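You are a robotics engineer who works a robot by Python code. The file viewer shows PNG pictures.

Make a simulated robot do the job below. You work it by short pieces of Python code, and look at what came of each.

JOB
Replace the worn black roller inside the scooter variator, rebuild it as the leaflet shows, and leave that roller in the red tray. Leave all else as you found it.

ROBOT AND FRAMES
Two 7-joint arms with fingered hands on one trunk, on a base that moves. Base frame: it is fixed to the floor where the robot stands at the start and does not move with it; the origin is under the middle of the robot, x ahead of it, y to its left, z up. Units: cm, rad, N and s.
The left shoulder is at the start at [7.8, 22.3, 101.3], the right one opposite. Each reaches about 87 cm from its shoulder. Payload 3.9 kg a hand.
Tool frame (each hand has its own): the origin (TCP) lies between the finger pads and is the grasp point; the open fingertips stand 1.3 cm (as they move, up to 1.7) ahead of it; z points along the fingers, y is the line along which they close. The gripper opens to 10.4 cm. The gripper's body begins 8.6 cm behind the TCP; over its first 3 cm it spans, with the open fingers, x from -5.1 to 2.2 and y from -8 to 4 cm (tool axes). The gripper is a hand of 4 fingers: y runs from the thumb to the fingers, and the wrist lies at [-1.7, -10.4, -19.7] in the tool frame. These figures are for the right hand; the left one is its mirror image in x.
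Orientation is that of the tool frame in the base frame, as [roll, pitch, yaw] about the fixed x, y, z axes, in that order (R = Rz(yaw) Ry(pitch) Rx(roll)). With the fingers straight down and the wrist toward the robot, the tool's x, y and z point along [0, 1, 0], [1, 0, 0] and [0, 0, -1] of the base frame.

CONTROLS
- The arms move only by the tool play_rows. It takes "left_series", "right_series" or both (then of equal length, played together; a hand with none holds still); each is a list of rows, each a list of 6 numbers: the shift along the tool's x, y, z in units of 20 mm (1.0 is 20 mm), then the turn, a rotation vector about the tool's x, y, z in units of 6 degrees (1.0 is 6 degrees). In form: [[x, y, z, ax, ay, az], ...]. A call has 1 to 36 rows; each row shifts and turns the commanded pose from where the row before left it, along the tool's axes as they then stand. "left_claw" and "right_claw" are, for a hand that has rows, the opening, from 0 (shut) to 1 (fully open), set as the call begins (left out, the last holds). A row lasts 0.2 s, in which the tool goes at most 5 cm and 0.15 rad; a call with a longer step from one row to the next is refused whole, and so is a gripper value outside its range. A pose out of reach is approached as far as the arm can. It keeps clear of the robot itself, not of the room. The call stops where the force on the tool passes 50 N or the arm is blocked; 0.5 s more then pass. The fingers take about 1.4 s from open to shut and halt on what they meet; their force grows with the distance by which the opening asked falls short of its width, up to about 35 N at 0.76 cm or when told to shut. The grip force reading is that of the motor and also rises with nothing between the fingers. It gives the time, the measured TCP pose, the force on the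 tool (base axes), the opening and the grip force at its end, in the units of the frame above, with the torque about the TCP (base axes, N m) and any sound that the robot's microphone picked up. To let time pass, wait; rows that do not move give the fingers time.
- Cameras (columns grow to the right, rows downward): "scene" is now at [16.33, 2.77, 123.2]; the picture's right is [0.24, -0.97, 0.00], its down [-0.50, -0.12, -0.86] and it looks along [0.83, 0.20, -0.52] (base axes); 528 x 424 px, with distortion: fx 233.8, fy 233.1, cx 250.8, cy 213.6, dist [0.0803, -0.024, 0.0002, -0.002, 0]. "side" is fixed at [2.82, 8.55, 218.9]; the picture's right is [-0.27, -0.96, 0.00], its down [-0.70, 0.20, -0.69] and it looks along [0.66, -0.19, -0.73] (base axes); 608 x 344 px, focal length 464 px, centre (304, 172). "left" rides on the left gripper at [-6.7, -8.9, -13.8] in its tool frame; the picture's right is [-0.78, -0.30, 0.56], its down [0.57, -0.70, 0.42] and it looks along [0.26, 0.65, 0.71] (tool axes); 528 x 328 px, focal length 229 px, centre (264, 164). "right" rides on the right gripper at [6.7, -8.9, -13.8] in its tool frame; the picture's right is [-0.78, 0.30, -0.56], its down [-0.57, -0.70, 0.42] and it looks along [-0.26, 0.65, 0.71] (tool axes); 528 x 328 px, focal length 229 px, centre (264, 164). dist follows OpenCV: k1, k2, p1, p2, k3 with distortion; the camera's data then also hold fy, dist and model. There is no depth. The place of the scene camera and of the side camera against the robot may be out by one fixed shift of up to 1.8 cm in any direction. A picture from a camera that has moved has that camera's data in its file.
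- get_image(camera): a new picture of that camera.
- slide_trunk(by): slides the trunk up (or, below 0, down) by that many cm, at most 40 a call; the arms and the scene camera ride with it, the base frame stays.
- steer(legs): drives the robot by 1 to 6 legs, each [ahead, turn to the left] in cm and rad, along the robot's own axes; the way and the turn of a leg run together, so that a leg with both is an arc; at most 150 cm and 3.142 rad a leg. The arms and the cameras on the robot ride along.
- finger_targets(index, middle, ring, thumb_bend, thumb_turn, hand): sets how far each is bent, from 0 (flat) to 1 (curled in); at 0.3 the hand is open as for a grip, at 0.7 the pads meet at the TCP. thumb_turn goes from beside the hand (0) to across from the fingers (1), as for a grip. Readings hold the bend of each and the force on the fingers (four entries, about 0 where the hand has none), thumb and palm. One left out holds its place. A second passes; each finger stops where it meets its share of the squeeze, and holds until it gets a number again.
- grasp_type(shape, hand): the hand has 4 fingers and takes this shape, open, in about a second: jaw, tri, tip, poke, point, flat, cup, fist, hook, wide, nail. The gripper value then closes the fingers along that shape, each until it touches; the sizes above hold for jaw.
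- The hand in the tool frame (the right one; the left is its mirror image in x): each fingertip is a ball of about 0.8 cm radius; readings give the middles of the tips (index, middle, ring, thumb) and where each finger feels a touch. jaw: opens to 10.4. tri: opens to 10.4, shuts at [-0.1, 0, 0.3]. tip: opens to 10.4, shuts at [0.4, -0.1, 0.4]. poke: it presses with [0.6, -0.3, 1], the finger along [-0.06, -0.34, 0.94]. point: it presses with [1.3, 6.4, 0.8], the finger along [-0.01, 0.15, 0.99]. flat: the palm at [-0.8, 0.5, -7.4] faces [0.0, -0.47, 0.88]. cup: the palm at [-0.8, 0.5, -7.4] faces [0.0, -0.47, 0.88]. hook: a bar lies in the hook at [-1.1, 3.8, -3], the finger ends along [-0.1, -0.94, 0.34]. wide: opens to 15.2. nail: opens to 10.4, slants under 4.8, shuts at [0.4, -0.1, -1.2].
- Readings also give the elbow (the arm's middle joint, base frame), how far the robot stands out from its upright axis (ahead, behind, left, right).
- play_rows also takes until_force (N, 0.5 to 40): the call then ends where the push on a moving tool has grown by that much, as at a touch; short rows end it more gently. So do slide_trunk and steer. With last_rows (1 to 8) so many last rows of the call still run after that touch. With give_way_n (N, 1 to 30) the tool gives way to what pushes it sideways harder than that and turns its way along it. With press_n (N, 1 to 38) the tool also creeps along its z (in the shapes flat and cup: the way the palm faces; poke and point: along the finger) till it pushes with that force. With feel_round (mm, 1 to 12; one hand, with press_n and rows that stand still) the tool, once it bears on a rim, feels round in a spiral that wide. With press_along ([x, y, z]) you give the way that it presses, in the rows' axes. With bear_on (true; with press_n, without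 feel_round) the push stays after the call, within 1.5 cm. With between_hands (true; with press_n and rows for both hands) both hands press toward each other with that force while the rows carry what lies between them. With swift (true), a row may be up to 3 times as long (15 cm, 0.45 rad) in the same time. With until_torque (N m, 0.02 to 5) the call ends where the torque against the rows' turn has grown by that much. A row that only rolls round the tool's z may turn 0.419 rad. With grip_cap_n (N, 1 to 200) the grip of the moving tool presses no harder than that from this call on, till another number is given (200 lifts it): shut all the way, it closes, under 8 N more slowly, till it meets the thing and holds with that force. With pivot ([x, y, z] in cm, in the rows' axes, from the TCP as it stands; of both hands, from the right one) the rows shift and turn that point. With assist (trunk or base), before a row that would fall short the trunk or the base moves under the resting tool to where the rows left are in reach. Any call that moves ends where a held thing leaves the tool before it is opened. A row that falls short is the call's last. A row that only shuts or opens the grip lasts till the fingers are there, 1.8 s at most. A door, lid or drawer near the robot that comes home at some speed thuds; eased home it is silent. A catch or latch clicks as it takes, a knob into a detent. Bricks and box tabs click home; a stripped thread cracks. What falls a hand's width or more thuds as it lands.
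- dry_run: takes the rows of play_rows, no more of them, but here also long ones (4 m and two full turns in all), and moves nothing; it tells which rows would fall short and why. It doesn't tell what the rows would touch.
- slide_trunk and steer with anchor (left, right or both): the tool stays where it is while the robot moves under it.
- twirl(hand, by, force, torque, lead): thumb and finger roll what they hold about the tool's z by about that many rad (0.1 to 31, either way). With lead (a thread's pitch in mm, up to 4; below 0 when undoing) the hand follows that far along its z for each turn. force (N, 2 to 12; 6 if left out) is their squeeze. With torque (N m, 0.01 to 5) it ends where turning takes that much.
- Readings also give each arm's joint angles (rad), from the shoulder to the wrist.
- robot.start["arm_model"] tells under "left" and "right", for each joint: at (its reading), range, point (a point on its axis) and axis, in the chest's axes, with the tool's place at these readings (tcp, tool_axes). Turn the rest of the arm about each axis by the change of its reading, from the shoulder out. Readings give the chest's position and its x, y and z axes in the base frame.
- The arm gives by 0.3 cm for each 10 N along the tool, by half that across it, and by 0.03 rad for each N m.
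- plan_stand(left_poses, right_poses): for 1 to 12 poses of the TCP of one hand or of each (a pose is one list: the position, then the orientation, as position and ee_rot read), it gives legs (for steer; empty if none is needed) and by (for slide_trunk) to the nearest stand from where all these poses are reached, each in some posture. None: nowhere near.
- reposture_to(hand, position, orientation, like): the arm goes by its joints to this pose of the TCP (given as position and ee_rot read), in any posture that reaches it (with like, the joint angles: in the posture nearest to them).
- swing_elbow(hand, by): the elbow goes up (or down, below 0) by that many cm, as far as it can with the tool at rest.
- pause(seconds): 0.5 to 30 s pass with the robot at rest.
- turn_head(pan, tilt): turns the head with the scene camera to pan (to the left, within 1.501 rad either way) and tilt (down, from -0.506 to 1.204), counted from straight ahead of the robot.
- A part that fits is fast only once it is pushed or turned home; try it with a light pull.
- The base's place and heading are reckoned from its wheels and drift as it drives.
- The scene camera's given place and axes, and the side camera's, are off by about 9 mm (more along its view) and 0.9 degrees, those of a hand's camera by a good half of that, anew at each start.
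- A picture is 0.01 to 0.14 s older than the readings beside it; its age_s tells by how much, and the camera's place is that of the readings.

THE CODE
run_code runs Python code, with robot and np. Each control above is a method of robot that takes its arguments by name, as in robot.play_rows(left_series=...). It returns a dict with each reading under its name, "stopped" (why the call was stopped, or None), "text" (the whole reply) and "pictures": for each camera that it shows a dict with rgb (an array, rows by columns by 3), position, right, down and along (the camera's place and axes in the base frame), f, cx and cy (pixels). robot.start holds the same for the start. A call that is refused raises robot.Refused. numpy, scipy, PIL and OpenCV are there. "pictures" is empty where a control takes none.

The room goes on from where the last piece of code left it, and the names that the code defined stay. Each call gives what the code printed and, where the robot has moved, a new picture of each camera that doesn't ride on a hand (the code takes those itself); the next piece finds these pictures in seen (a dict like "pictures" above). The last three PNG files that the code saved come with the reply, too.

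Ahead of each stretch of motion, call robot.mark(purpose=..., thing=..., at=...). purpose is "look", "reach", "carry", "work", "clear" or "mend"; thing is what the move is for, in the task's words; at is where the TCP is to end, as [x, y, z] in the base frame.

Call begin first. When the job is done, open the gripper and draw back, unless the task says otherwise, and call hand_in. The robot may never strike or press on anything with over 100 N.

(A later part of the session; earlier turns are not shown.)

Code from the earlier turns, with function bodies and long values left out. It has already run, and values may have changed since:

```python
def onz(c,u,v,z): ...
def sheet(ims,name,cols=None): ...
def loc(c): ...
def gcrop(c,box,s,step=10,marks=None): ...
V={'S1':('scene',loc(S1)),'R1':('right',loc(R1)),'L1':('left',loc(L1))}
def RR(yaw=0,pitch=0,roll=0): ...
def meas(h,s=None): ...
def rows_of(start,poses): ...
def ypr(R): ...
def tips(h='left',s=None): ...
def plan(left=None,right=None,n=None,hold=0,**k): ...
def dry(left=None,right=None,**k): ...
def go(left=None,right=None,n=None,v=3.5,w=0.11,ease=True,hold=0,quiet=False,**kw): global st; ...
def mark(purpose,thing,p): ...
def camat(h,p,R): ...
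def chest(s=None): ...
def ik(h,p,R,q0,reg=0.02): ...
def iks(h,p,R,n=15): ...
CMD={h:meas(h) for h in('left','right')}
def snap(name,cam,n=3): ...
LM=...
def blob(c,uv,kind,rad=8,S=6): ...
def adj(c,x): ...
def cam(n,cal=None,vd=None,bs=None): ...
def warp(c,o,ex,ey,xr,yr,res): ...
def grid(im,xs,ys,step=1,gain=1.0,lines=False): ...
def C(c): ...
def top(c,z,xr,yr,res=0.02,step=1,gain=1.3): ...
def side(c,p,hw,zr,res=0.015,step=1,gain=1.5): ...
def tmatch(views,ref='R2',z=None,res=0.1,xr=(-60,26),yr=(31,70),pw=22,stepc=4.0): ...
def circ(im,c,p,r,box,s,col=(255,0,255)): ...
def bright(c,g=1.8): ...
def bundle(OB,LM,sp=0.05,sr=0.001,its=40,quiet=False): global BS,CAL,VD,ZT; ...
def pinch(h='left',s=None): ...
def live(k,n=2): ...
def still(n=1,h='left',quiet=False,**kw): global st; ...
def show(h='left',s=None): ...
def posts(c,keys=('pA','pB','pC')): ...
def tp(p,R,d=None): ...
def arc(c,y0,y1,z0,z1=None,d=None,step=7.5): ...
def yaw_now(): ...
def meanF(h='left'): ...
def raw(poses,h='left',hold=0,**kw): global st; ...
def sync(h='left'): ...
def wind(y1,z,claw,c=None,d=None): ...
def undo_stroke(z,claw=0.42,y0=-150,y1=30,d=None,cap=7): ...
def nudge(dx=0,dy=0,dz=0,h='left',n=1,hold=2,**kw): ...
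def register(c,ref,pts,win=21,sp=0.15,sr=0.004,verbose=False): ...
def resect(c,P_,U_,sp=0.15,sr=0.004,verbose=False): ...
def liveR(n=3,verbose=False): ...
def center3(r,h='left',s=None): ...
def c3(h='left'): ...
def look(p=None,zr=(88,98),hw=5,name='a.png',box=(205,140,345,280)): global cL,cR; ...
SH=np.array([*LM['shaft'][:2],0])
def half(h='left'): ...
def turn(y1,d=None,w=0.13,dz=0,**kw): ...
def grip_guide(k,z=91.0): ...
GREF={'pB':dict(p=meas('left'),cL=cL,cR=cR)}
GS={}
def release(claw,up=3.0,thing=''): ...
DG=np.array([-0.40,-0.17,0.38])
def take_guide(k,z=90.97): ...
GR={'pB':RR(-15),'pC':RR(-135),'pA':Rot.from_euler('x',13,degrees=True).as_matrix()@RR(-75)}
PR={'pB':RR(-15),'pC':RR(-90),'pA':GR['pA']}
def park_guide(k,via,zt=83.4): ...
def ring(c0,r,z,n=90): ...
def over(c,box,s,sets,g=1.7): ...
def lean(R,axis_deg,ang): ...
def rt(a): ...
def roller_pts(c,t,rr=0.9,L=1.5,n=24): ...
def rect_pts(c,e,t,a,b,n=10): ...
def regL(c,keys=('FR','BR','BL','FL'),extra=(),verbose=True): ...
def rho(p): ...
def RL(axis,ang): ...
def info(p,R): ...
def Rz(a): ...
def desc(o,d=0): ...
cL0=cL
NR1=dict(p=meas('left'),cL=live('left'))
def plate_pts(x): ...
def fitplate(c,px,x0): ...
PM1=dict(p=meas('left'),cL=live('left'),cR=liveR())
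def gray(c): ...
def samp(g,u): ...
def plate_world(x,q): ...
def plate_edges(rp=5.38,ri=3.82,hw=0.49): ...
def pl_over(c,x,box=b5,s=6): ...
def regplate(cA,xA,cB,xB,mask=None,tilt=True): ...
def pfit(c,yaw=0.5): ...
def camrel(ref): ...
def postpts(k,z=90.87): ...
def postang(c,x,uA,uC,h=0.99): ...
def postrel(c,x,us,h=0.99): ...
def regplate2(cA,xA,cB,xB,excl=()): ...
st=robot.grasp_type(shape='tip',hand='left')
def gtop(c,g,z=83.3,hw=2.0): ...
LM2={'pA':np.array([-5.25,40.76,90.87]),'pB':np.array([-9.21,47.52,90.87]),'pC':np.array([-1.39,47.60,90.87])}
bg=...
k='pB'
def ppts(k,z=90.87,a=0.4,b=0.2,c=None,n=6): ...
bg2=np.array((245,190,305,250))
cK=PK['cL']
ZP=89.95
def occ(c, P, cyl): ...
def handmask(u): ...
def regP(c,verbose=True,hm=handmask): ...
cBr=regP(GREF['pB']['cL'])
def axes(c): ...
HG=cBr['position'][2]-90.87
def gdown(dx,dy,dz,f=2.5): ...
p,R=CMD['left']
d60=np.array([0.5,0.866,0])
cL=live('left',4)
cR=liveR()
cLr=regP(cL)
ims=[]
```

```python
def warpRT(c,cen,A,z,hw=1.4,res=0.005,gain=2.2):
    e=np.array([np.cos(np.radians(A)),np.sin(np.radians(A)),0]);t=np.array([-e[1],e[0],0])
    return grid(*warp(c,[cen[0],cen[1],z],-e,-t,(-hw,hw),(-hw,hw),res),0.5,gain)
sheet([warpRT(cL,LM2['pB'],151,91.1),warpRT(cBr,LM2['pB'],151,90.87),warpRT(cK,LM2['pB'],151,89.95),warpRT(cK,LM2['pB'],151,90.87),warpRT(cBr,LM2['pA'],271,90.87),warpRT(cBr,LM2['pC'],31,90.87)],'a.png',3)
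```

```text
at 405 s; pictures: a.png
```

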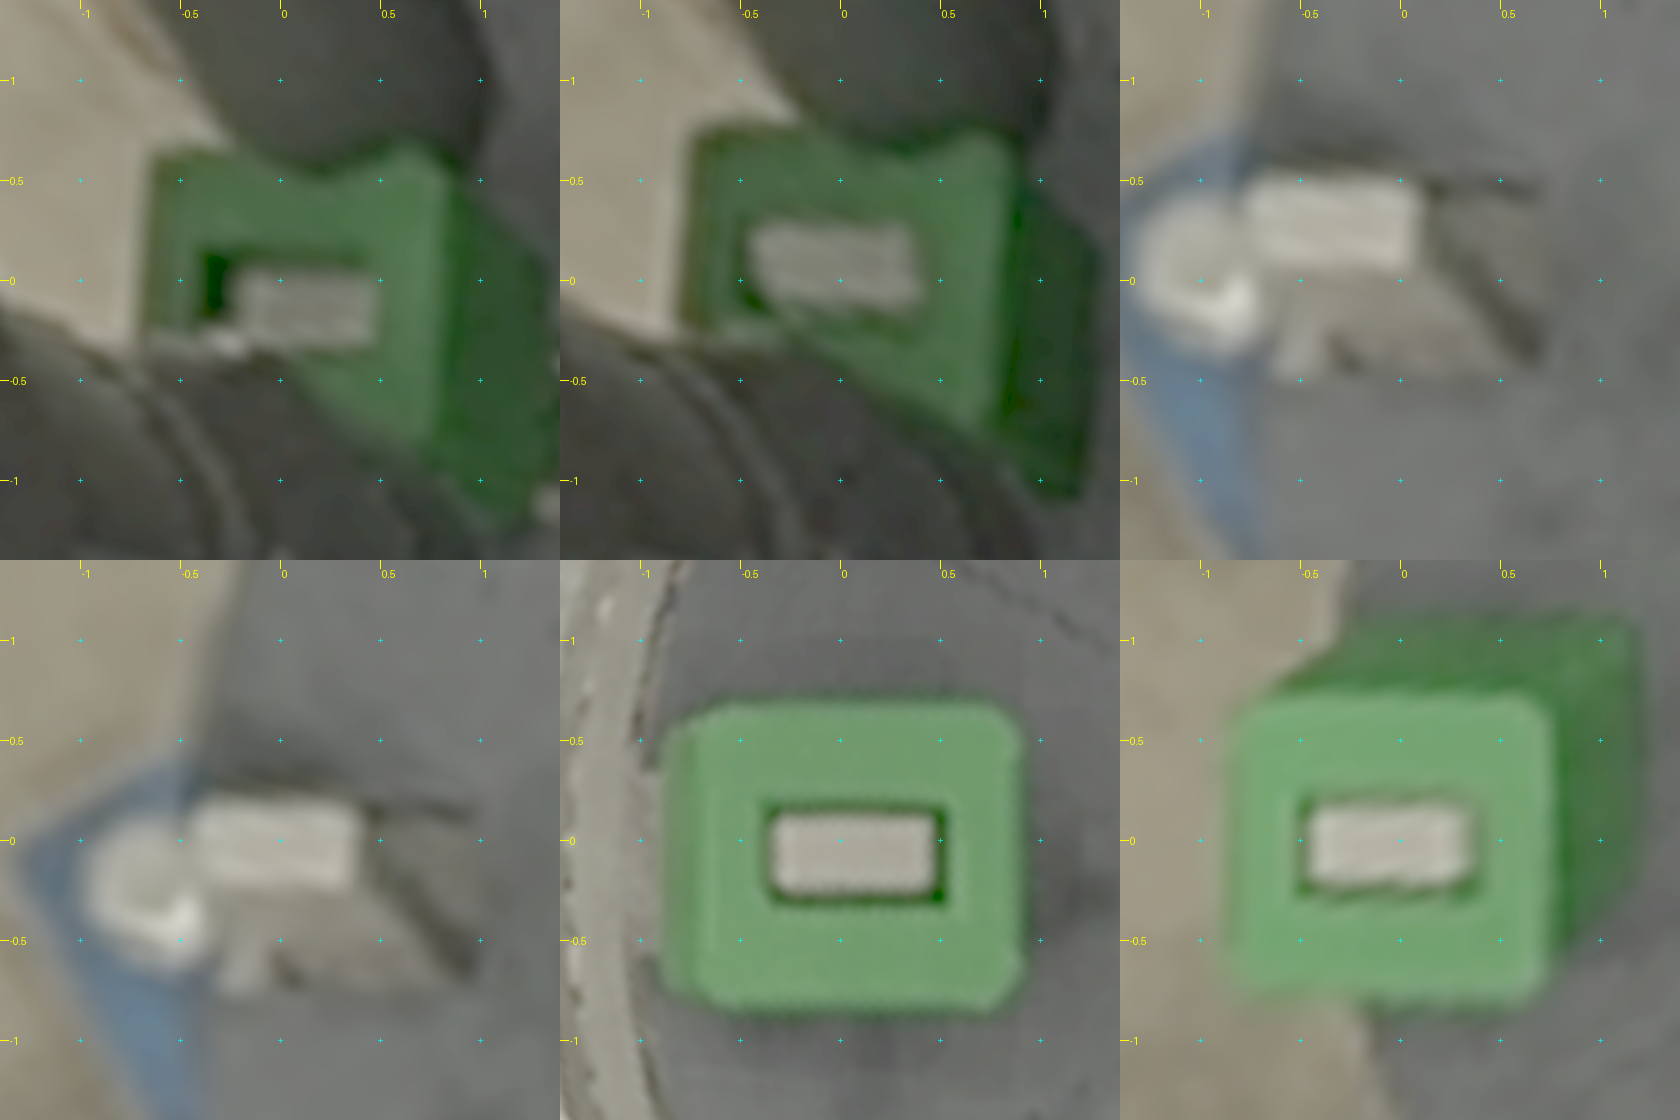

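```python
p,R=CMD['left'];c0=p+R@DG;R2=Rz(4.5)@R
mark('mend','green guide',p+[0,0,-0.25])
go(left=[tp(c0+[0,0,0.3],Rz(2)@R,DG),tp(c0+[0,0,0.3]-0.02*d60,R2,DG)],n=2,hold=1,quiet=True)
gdown(0,0,-0.55,f=2.5)
cL=live('left',4);cR=liveR();cLr=regP(cL)
print('top z',cLr['position'][2]-HG,meanF())
sheet([over(cL,bg2,10,[],g=2.4),warpRT(cL,LM2['pB'],151,90.95),side(cR,SH,6.5,(86,96),13/750)],'a.png')
```

```text
left t 406.4 p [-9.34 47.97 91.51] ypr [-10.53   0.26  -0.34] c-m [0. 0. 0.] F [ 0.48 -0.79  1.2 ] M [ 0.03 -0.01  0.02] w 0.75 g 4.3 ff [5.1, 0.1, 0.1, 0.0, 5.5, 0.0] pinch [-8.99 47.69 91.09] stop stopped in row 3 (left hand): the force on the tool changed by as much as was asked; the commanded pose now lies on the row's line, as far along as the tool got
    ["stopped in row 3 (left hand): the force on the tool changed by as much as was asked; the commanded pose now lies on the row's line, as far along as the tool got"]
regP n 10337 shift [ 0.74 -0.42 -0.33] rot [-0.08 -3.11  1.37] cc 0.91
top z 90.60779403780688 None
at 406 s; pictures: scene, side
```

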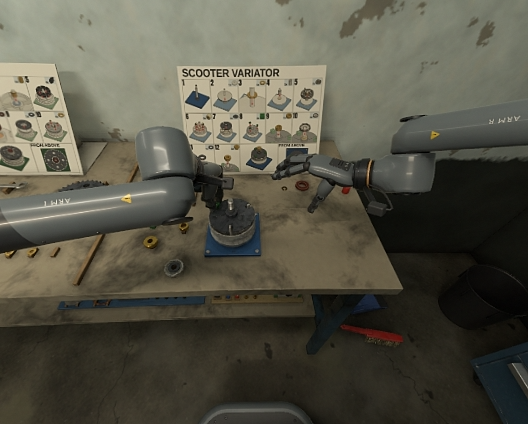

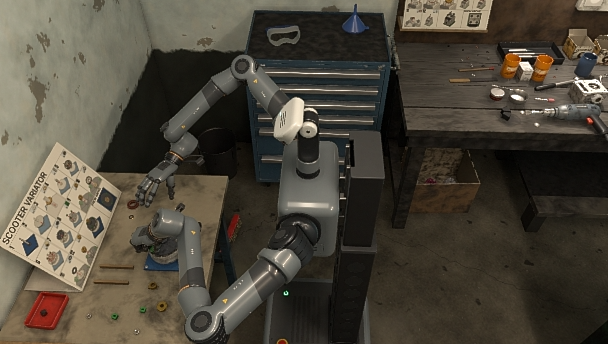

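```python
cL=live('left',8)
bg3=np.array((250,198,292,232))
sheet([over(cL,bg3,20,[],g=2.6),warpRT(cL,LM2['pB'],151,91.1,res=0.004)],'a.png')
sheet([side(cR,SH,6.5,(86,96),13/950,gain=2),side(GREF['pB']['cR'],SH,6.5,(86,96),13/950,gain=2)],'b.png')
print(tips()[[0,3]],st['left_touch'])
```

```text
[[-8.36 48.89 90.99]
 [-9.62 46.5  91.19]] [[-0.54, 0.52, 0.48], None, None, [-0.13, -0.92, 0.28]]
at 406 s; pictures: a.png, b.png
```

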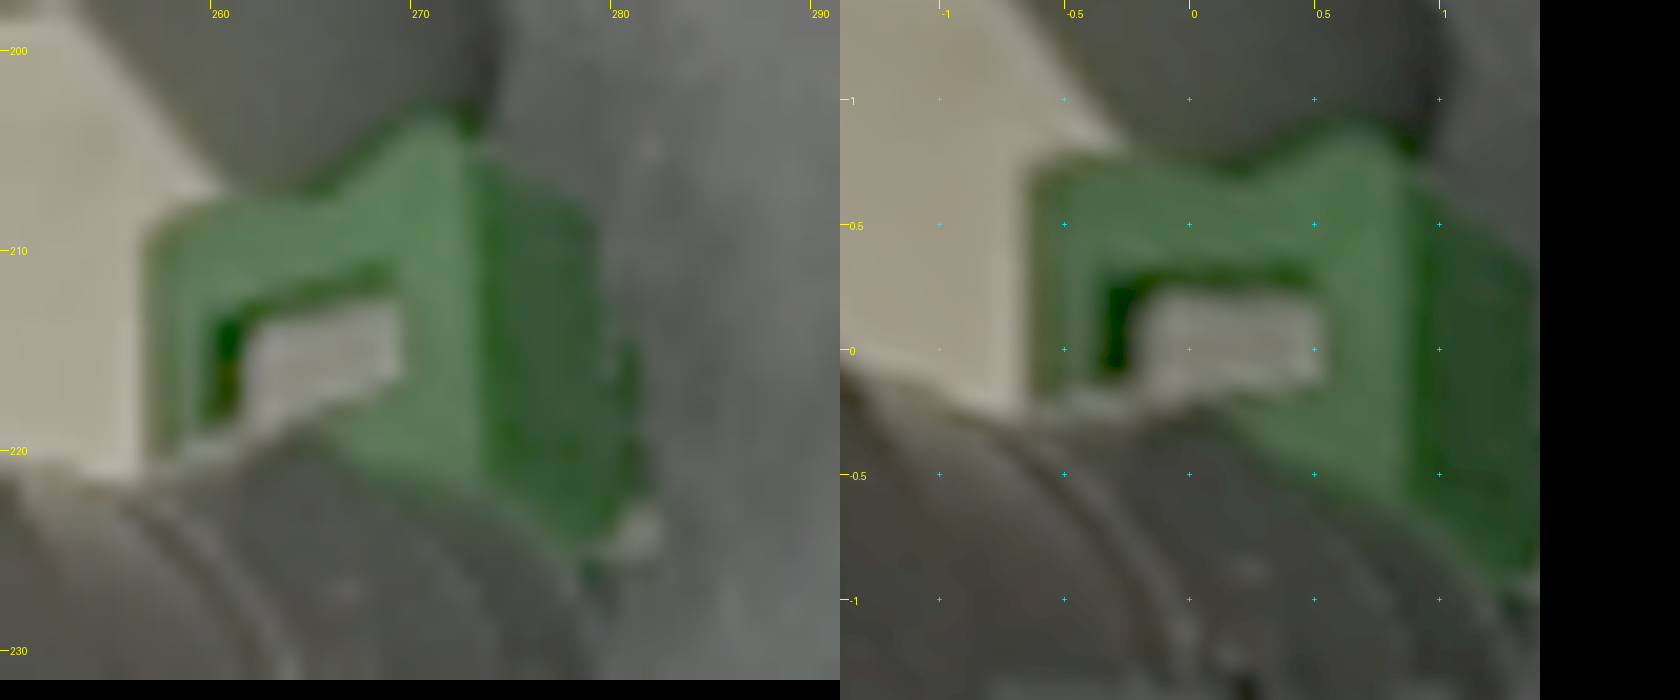

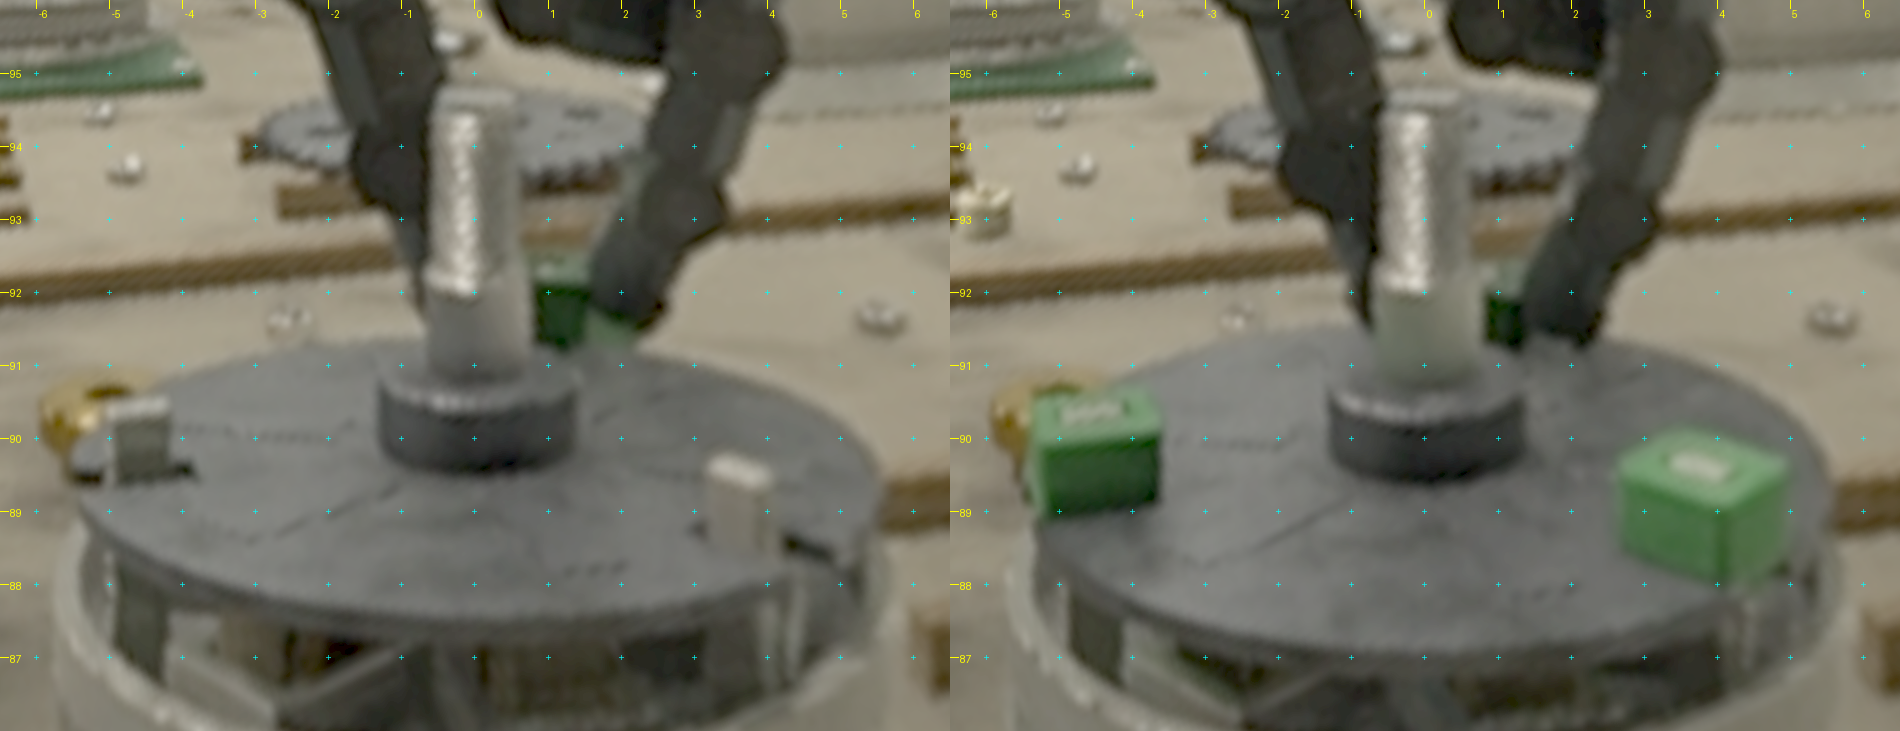

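```python
p,R=CMD['left']
go(left=[(p+[0,0,0.3]-0.05*d60,R),(p+[0,0,0.33]-0.15*d60,R)],n=2,hold=2)
cL=live('left',8);cR=liveR();cLr=regP(cL);print('top z',cLr['position'][2]-HG,meanF())
def notchpts(k,z=ZP):
    A={'pA':270,'pB':150,'pC':30}[k]+1.0;e=np.array([np.cos(np.radians(A)),np.sin(np.radians(A)),0]);t=np.array([-e[1],e[0],0]);c=np.array([-5.22,45.32,z])
    s=np.linspace(0,1,8)[:,None]
    return np.vstack([c+(3.82+1.5*s)*e+0.49*t,c+(3.82+1.5*s)*e-0.49*t,c+3.82*e+(2*s-1)*0.49*t])
allN=np.vstack([notchpts(kk) for kk in LM2])
sheet([over(cLr,bg3,20,[(allN,(255,0,0))],g=2.6),top(cLr,89.95,(-11.5,1),(39,51.5),0.014,gain=2)],'a.png')
```

```text
left t 407.2 p [-9.42 47.82 91.79] ypr [-10.53   0.26  -0.34] c-m [-0.11 -0.2   0.05] F [ 0.5   1.02 -0.4 ] M [ 0.02 -0.02  0.02] w 0.75 g 4.2 ff [5.4, 0.0, 0.0, 0.0, 4.9, 0.1] pinch [-9.01 47.54 91.37] stop None
regP n 10634 shift [ 0.01  0.04 -0.05] rot [0.01 0.01 0.11] cc 0.91
top z 91.31602449431719 [ 0.09  0.16 -0.3 ]
at 407 s; pictures: scene, side, a.png
```

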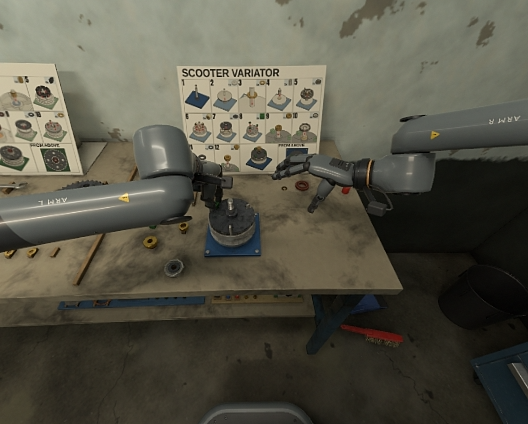

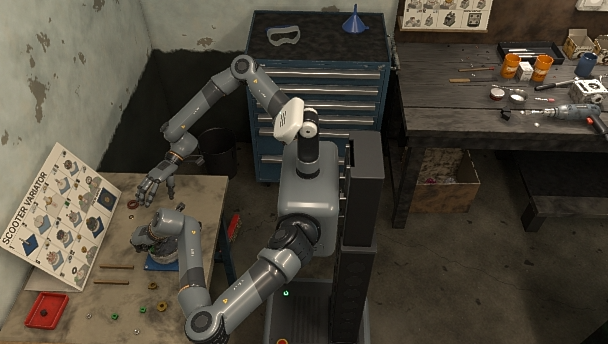

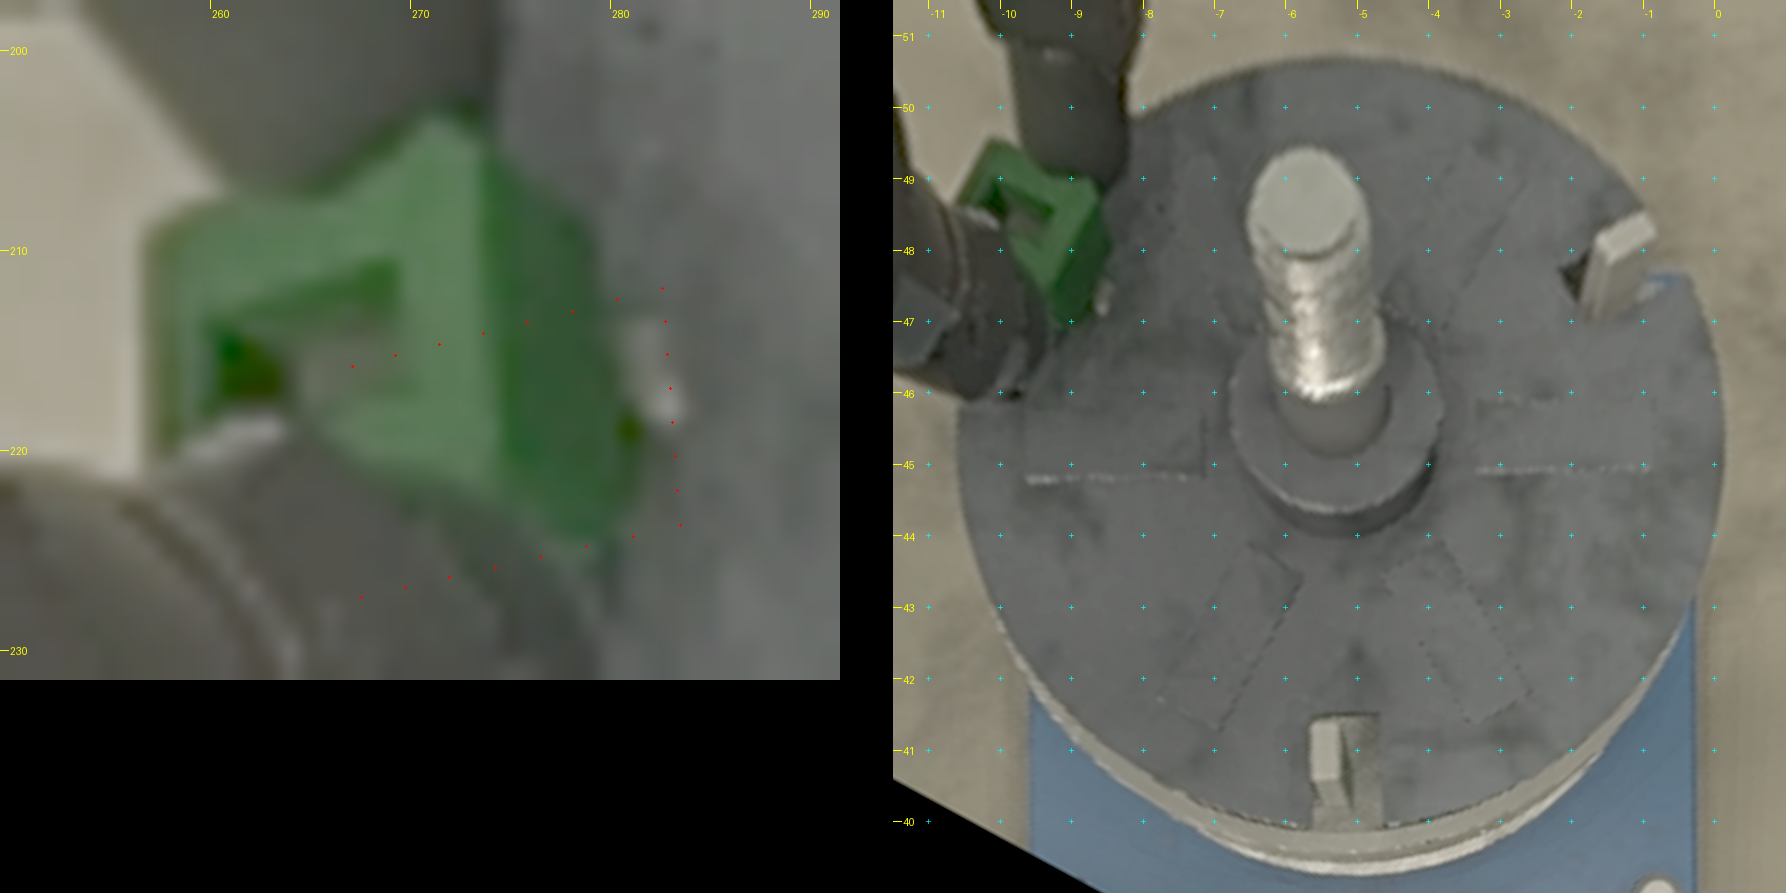

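```python
mark('carry','green guide',CMD['left'][0]+[0,0,-0.5])
gdown(0,0,-0.55,f=2.5)
cL=live('left',6);cR=liveR();cLr=regP(cL);print('top z',cLr['position'][2]-HG,meanF())
sheet([over(cLr,bg3,16,[],g=2.6),side(cR,SH,6.5,(86,96),13/800,gain=2)],'a.png')
```

```text
left t 408.3 p [-9.45 47.75 91.28] ypr [-10.41   0.26  -0.34] c-m [-0.08 -0.14  0.01] F [0.15 1.42 0.8 ] M [-0.01 -0.04  0.  ] w 0.79 g 3.9 ff [6.0, 0.0, 0.0, 0.0, 5.4, 0.0] pinch [-9.1  47.49 90.89] stop None
regP n 10218 shift [ 0.14 -0.14 -0.07] rot [ 0.16 -0.8   0.86] cc 0.91
top z 90.68794724763586 [0.07 0.49 1.45]
at 408 s; pictures: scene, side, a.png
```

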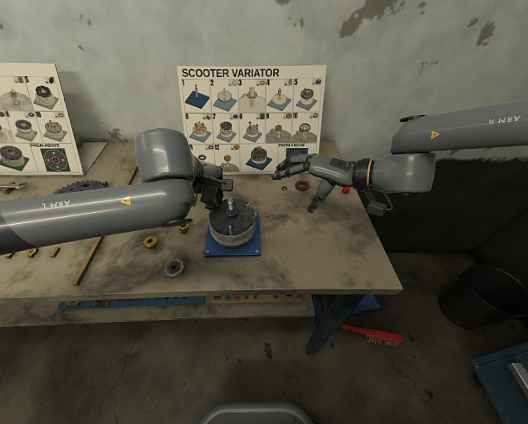

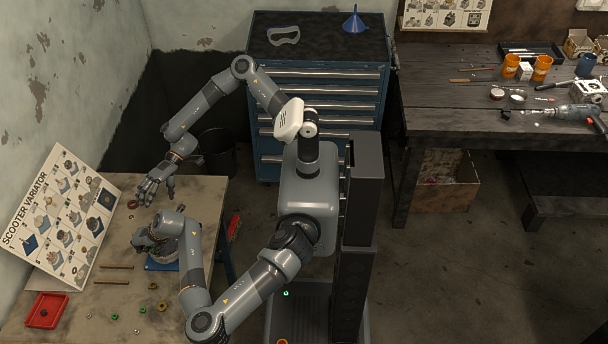

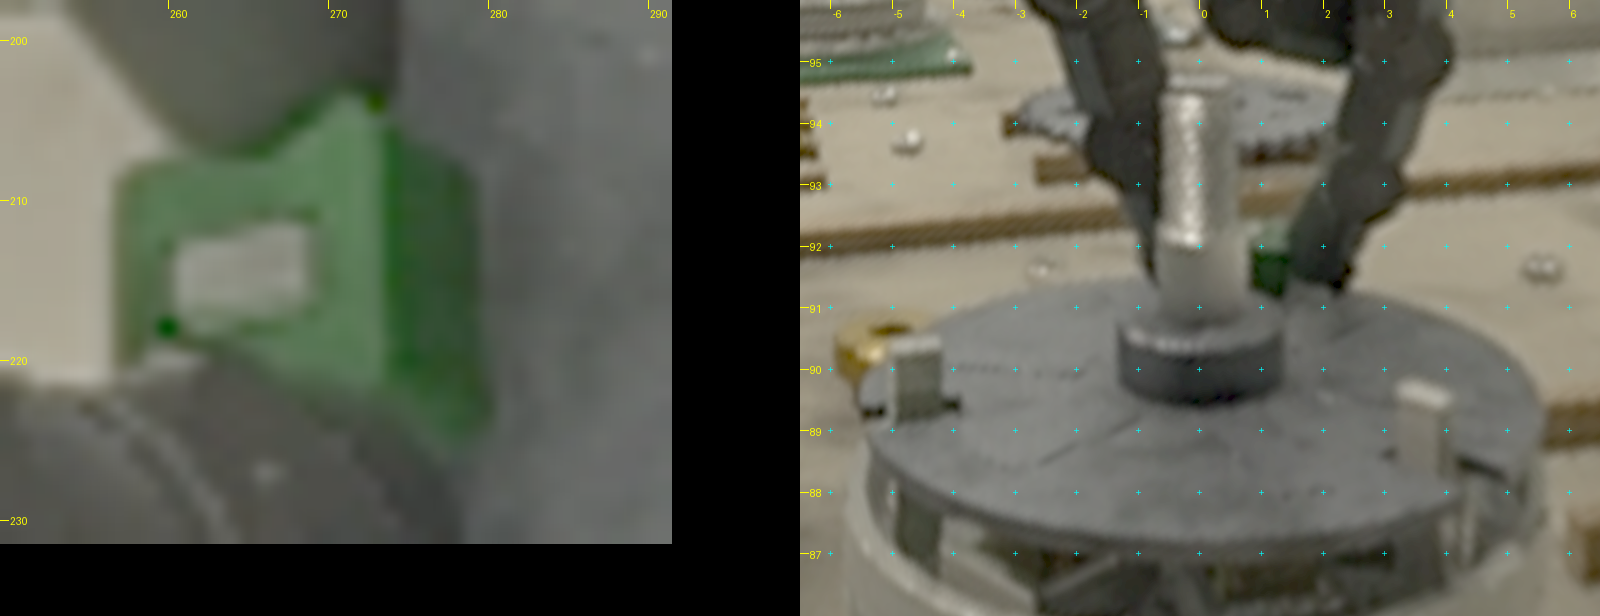

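```python
p,R=CMD['left'];mark('clear','green guide',p+[0,0,5])
go(left=[(p+[0,0,0.1],R)],n=1,left_claw=0.26,quiet=True);print(st['stopped'])
go(left=[(p+[0,0,2],R),(np.array([-11.5,48,96.5]),RR(-18))],v=2.3,quiet=True);print(st['stopped'])
cL=live('left',6);cR=liveR();cLr=regP(cL);PK2=dict(p=meas('left'),cL=cL,cR=cR,cLr=cLr)
sheet([warpRT(cLr,LM2[kk],A,z) for z in(ZP,90.87) for kk,A in(('pA',271),('pB',151),('pC',31))],'a.png',3)
```

```text
None
None
regP n 12406 shift [0.   0.19 0.01] rot [-0.13 -0.03 -0.14] cc 0.96
at 410 s; pictures: scene, side, a.png
```

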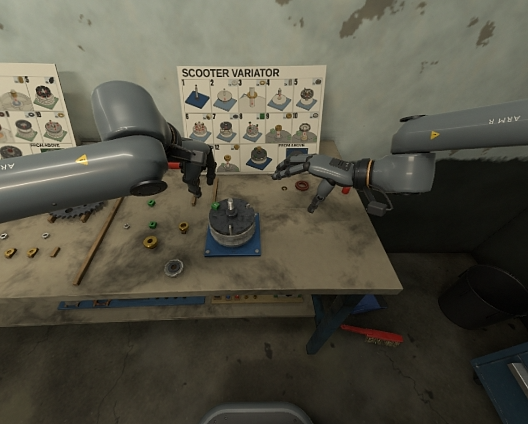

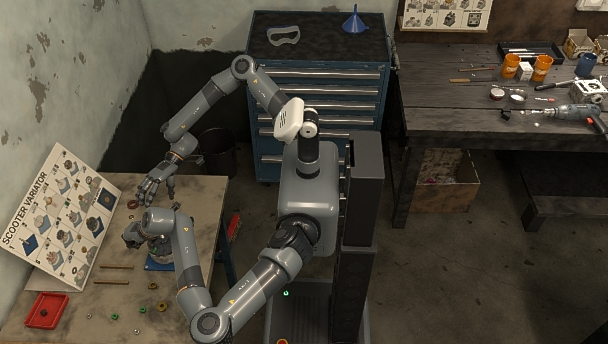

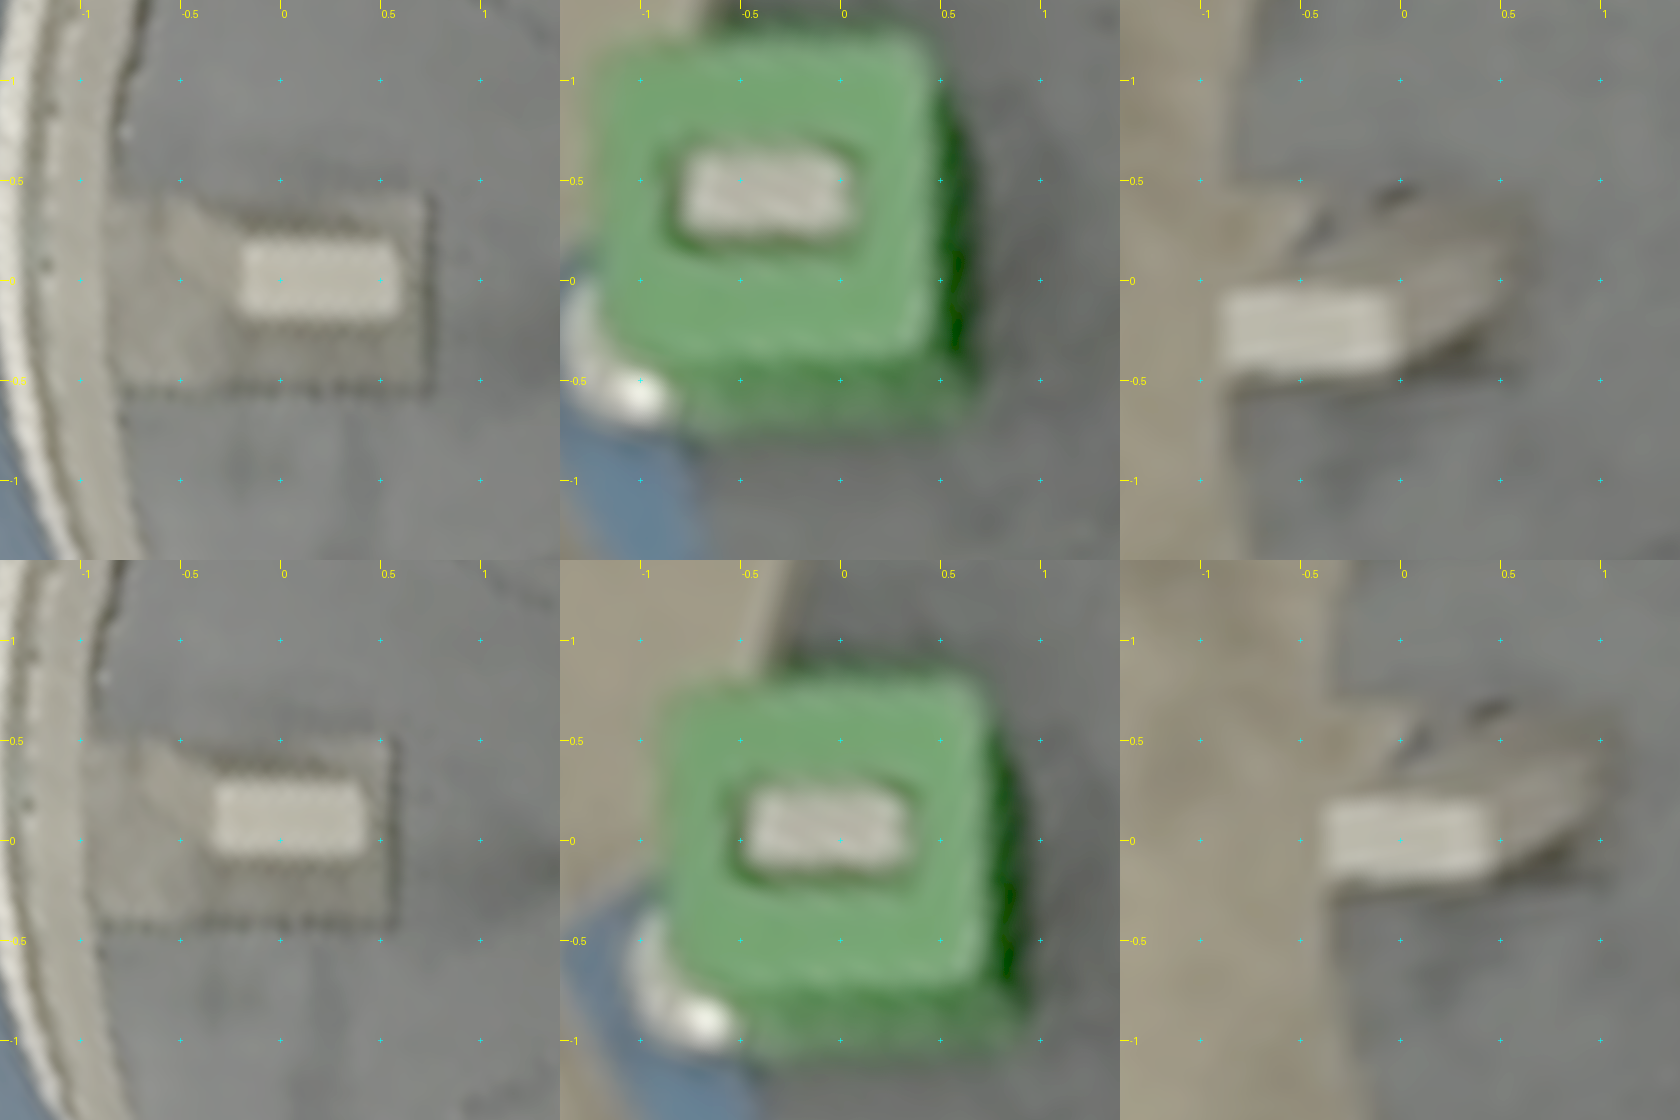

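```python
def RTpt(k,a,b,z=90.87):
    A={'pA':271,'pB':151,'pC':31}[k];e=np.array([np.cos(np.radians(A)),np.sin(np.radians(A)),0]);t=np.array([-e[1],e[0],0])
    return np.r_[LM2[k][:2],z]-a*e-b*t
PO={'pA':RTpt('pA',0.04,0.115),'pC':RTpt('pC',0.03,0.01)};NO={'pA':RTpt('pA',0.05,-0.07),'pC':RTpt('pC',-0.05,-0.02)}
print(PO,NO)
k='pA';R=PR[k];gA=np.array([-26.55,47.93,83.42])
mark('reach','green guide',tp(gA,R,DG)[0])
go(left=[tp(gA+[4,0,9],Rz(12)@R,DG),tp(gA+[0,0,5],R,DG),tp(gA+[0,0,2.6],R,DG)],v=3.0,left_claw=0.26,grip_cap_n=4,hold=1)
cL=live('left',3)
sheet([gtop(cL,gA),over(cL,np.array((235,175,315,255)),8,[],g=1.5)],'a.png')
```

```text
{'pA': array([-5.37, 40.8 , 90.87]), 'pC': array([-1.41, 47.58, 90.87])} {'pA': array([-5.18, 40.81, 90.87]), 'pC': array([-1.36, 47.64, 90.87])}
left t 413.3 p [-26.4   48.38  86.31] ypr [-75.33   3.89  12.46] c-m [-0.09 -0.11  0.18] F [ 0.07 -0.51  0.5 ] M [ 0.   -0.01  0.  ] w 2.78 g 0.1 ff [0.0, 0.1, 0.0, 0.0, 0.0, 0.1] pinch [-26.43  47.96  85.84] stop None
at 413 s; pictures: scene, side, a.png
```

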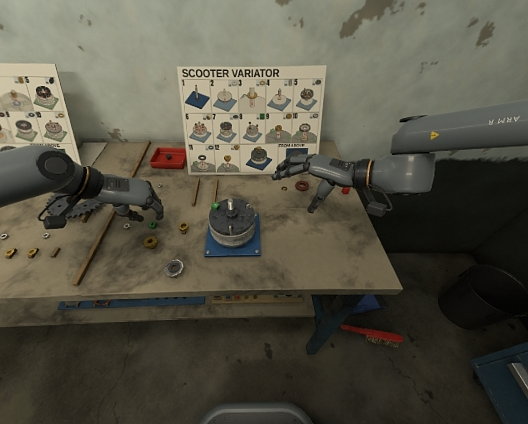

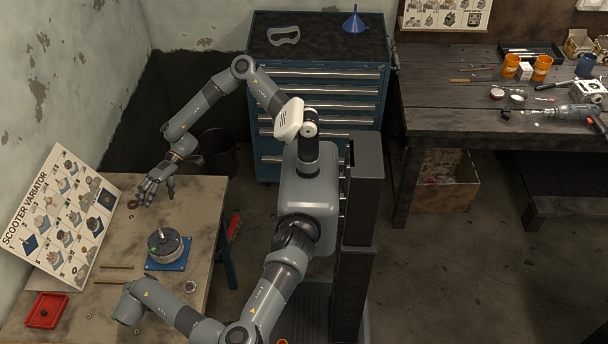

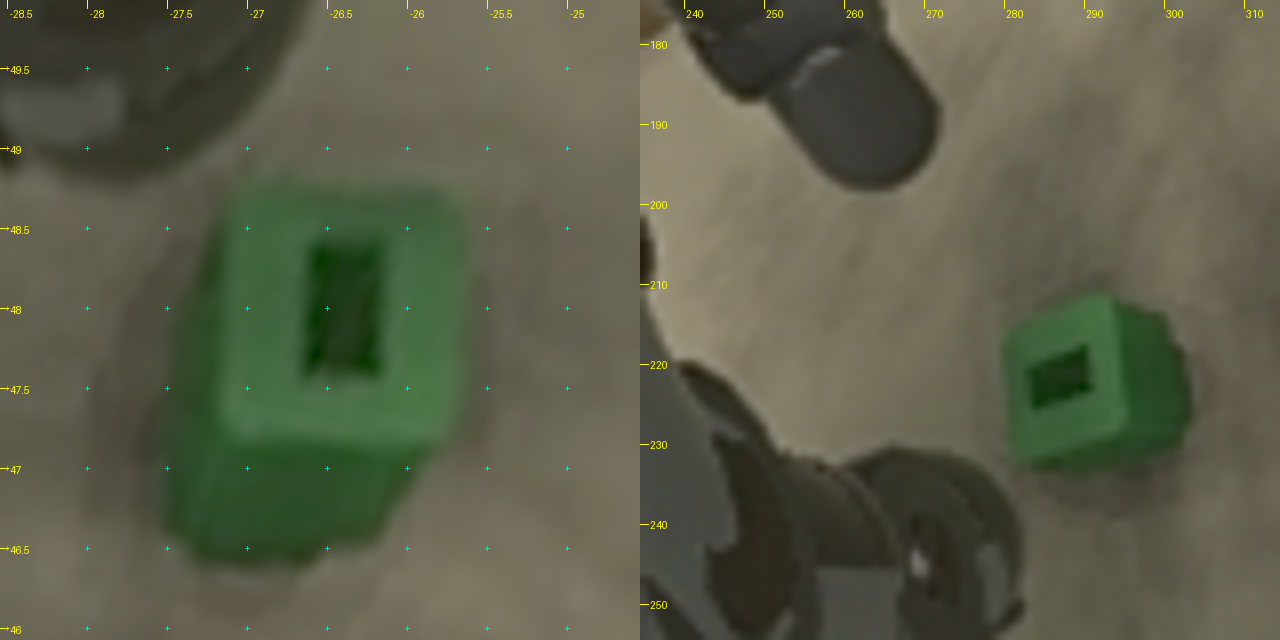

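```python
t=tp([-26.48,47.95,83.42],R,DG)
go(left=[t],v=1.3,hold=1,until_force=4)
cO=live('left',2)
if not st['stopped']:
    still(1,left_claw=0.0,grip_cap_n=4)
    G0=dict(p=meas('left'),cL=live('left',6))
    sheet([over(cO,bg,10,[],g=1.6),over(G0['cL'],bg,10,[],g=1.6),over(GREF['pA']['cL'],bg,10,[],g=1.8)],'a.png')
    sheet([warpRT(G0['cL'],gA,271,83.3),warpRT(GREF['pA']['cL'],LM['pA'],271,90.87)],'b.png')
```

```text
left t 414.7 p [-26.38  48.45  83.72] ypr [-75.39   3.89  12.46] c-m [-0.04 -0.16  0.17] F [-0.13  0.06  0.2 ] M [-0.02 -0.01 -0.01] w 2.78 g 0.0 ff [0.0, 0.0, 0.0, 0.0, 0.1, 0.0] pinch [-26.42  48.03  83.25] stop None
left t 416.2 p [-26.39  48.45  83.76] ypr [-75.34   3.89  12.52] c-m [-0.03 -0.17  0.13] F [-0.12 -0.25 -0.4 ] M [0.   0.   0.03] w 1.14 g 4.4 ff [3.8, 0.0, 0.0, 0.1, 3.8, 0.0] pinch [-26.33  48.2   83.31] stop None
at 416 s; pictures: scene, side, a.png, b.png
```

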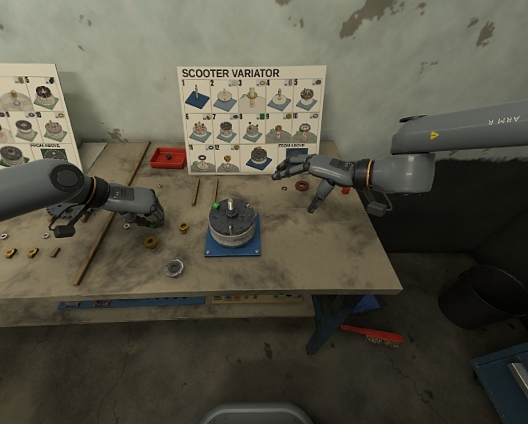

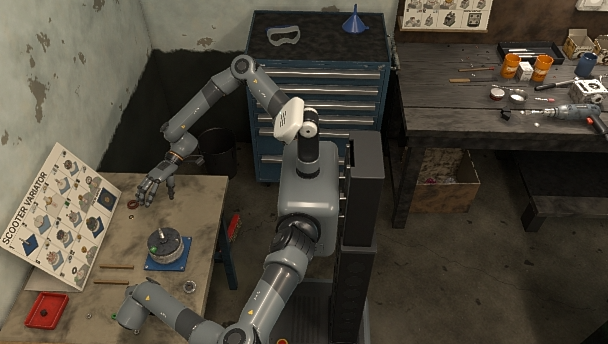

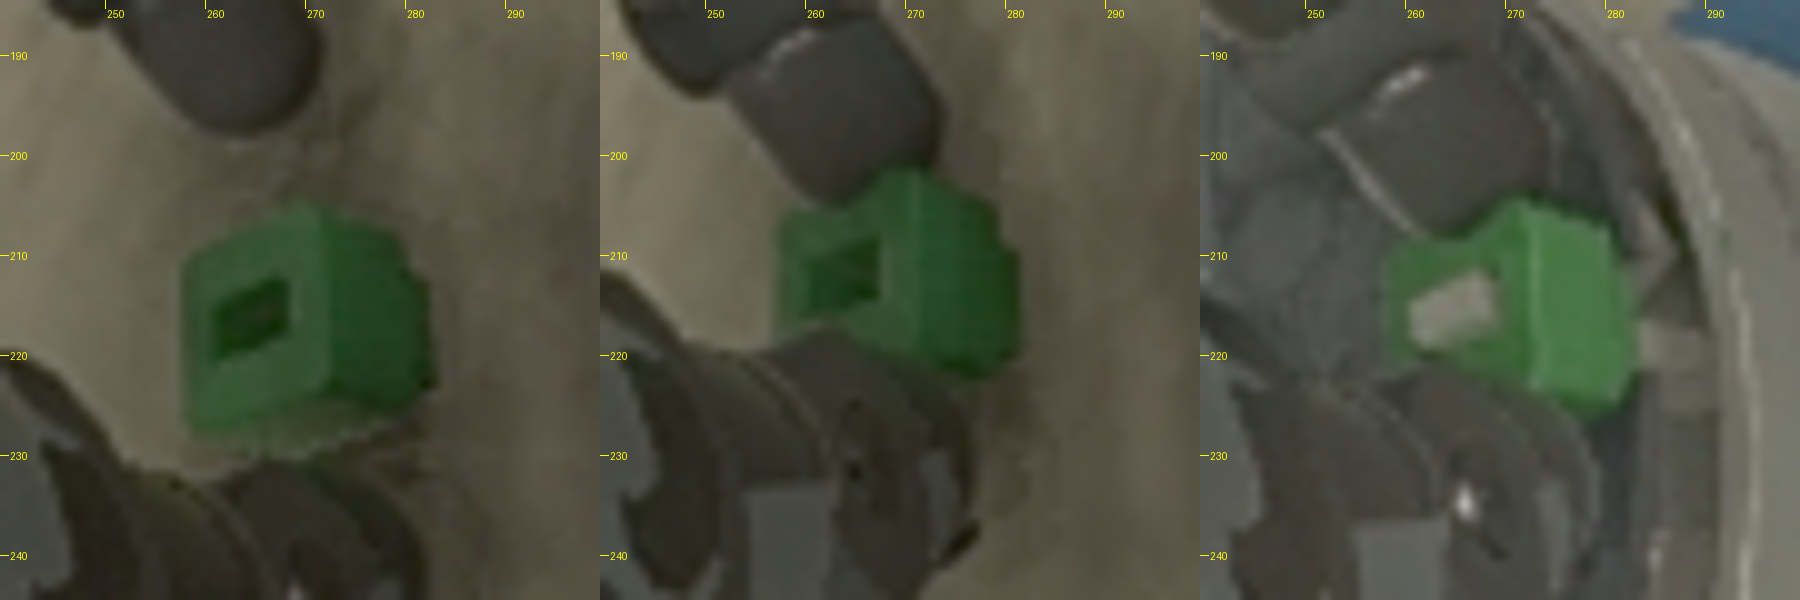

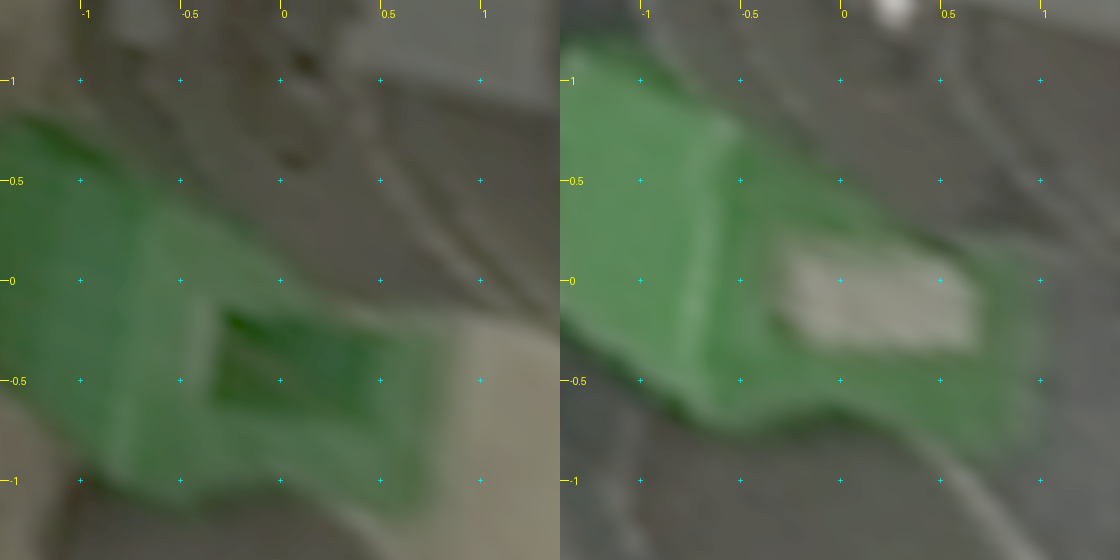

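```python
k='pA';CAMT=np.array([-7.08,-9.02,-13.92])
c=G0['cL'];Rm=G0['p'][1]
dH=Rm.T@(onz(c,263.8,212.3,83.3)-c['position'])+CAMT;print(dH)
R=Rz(6)@GR[k];p=CMD['left'][0]
mark('carry','green guide',tp(PO[k],R,dH)[0])
go(left=[(p+[0,0,2.5],GR[k]),tp([-23.5,46.5,90.5],GR[k],dH),tp([-14,41.5,94.2],Rz(4)@GR[k],dH),tp(PO[k]+[-0.8,-0.1,3.0],R,dH),tp(PO[k]+[0,0,2.1],R,dH)],v=2.8,hold=2)
cL=live('left',6);cR=liveR();cS=live('scene',3)
sheet([over(cL,np.array((245,185,315,255)),9,[(ppts(k,c=PO[k]),(255,0,0)),(notchpts(k),(0,255,255))],g=1.7),side(cS,PO[k],2,(89.7,93.7),4/630),side(cR,PO[k],2,(89.7,93.7),4/630,step=0.5)],'a.png')
sheet([warpRT(cL,PO[k],271,92.97),gcrop(bright(cL,1.5),(180,100,420,328),3)],'b.png')
```

```text
[-0.26 -0.05  0.43]
left t 419.4 p [-5.24 41.25 93.36] ypr [-69.58   3.95  12.75] c-m [-0.16 -0.29  0.09] F [0.06 0.44 0.1 ] M [ 0.01 -0.02 -0.04] w 1.13 g 4.1 ff [4.0, 0.0, 0.1, 0.1, 3.8, 0.0] pinch [-5.15 41.   92.91] stop None
at 419 s; pictures: scene, side, a.png, b.png
```

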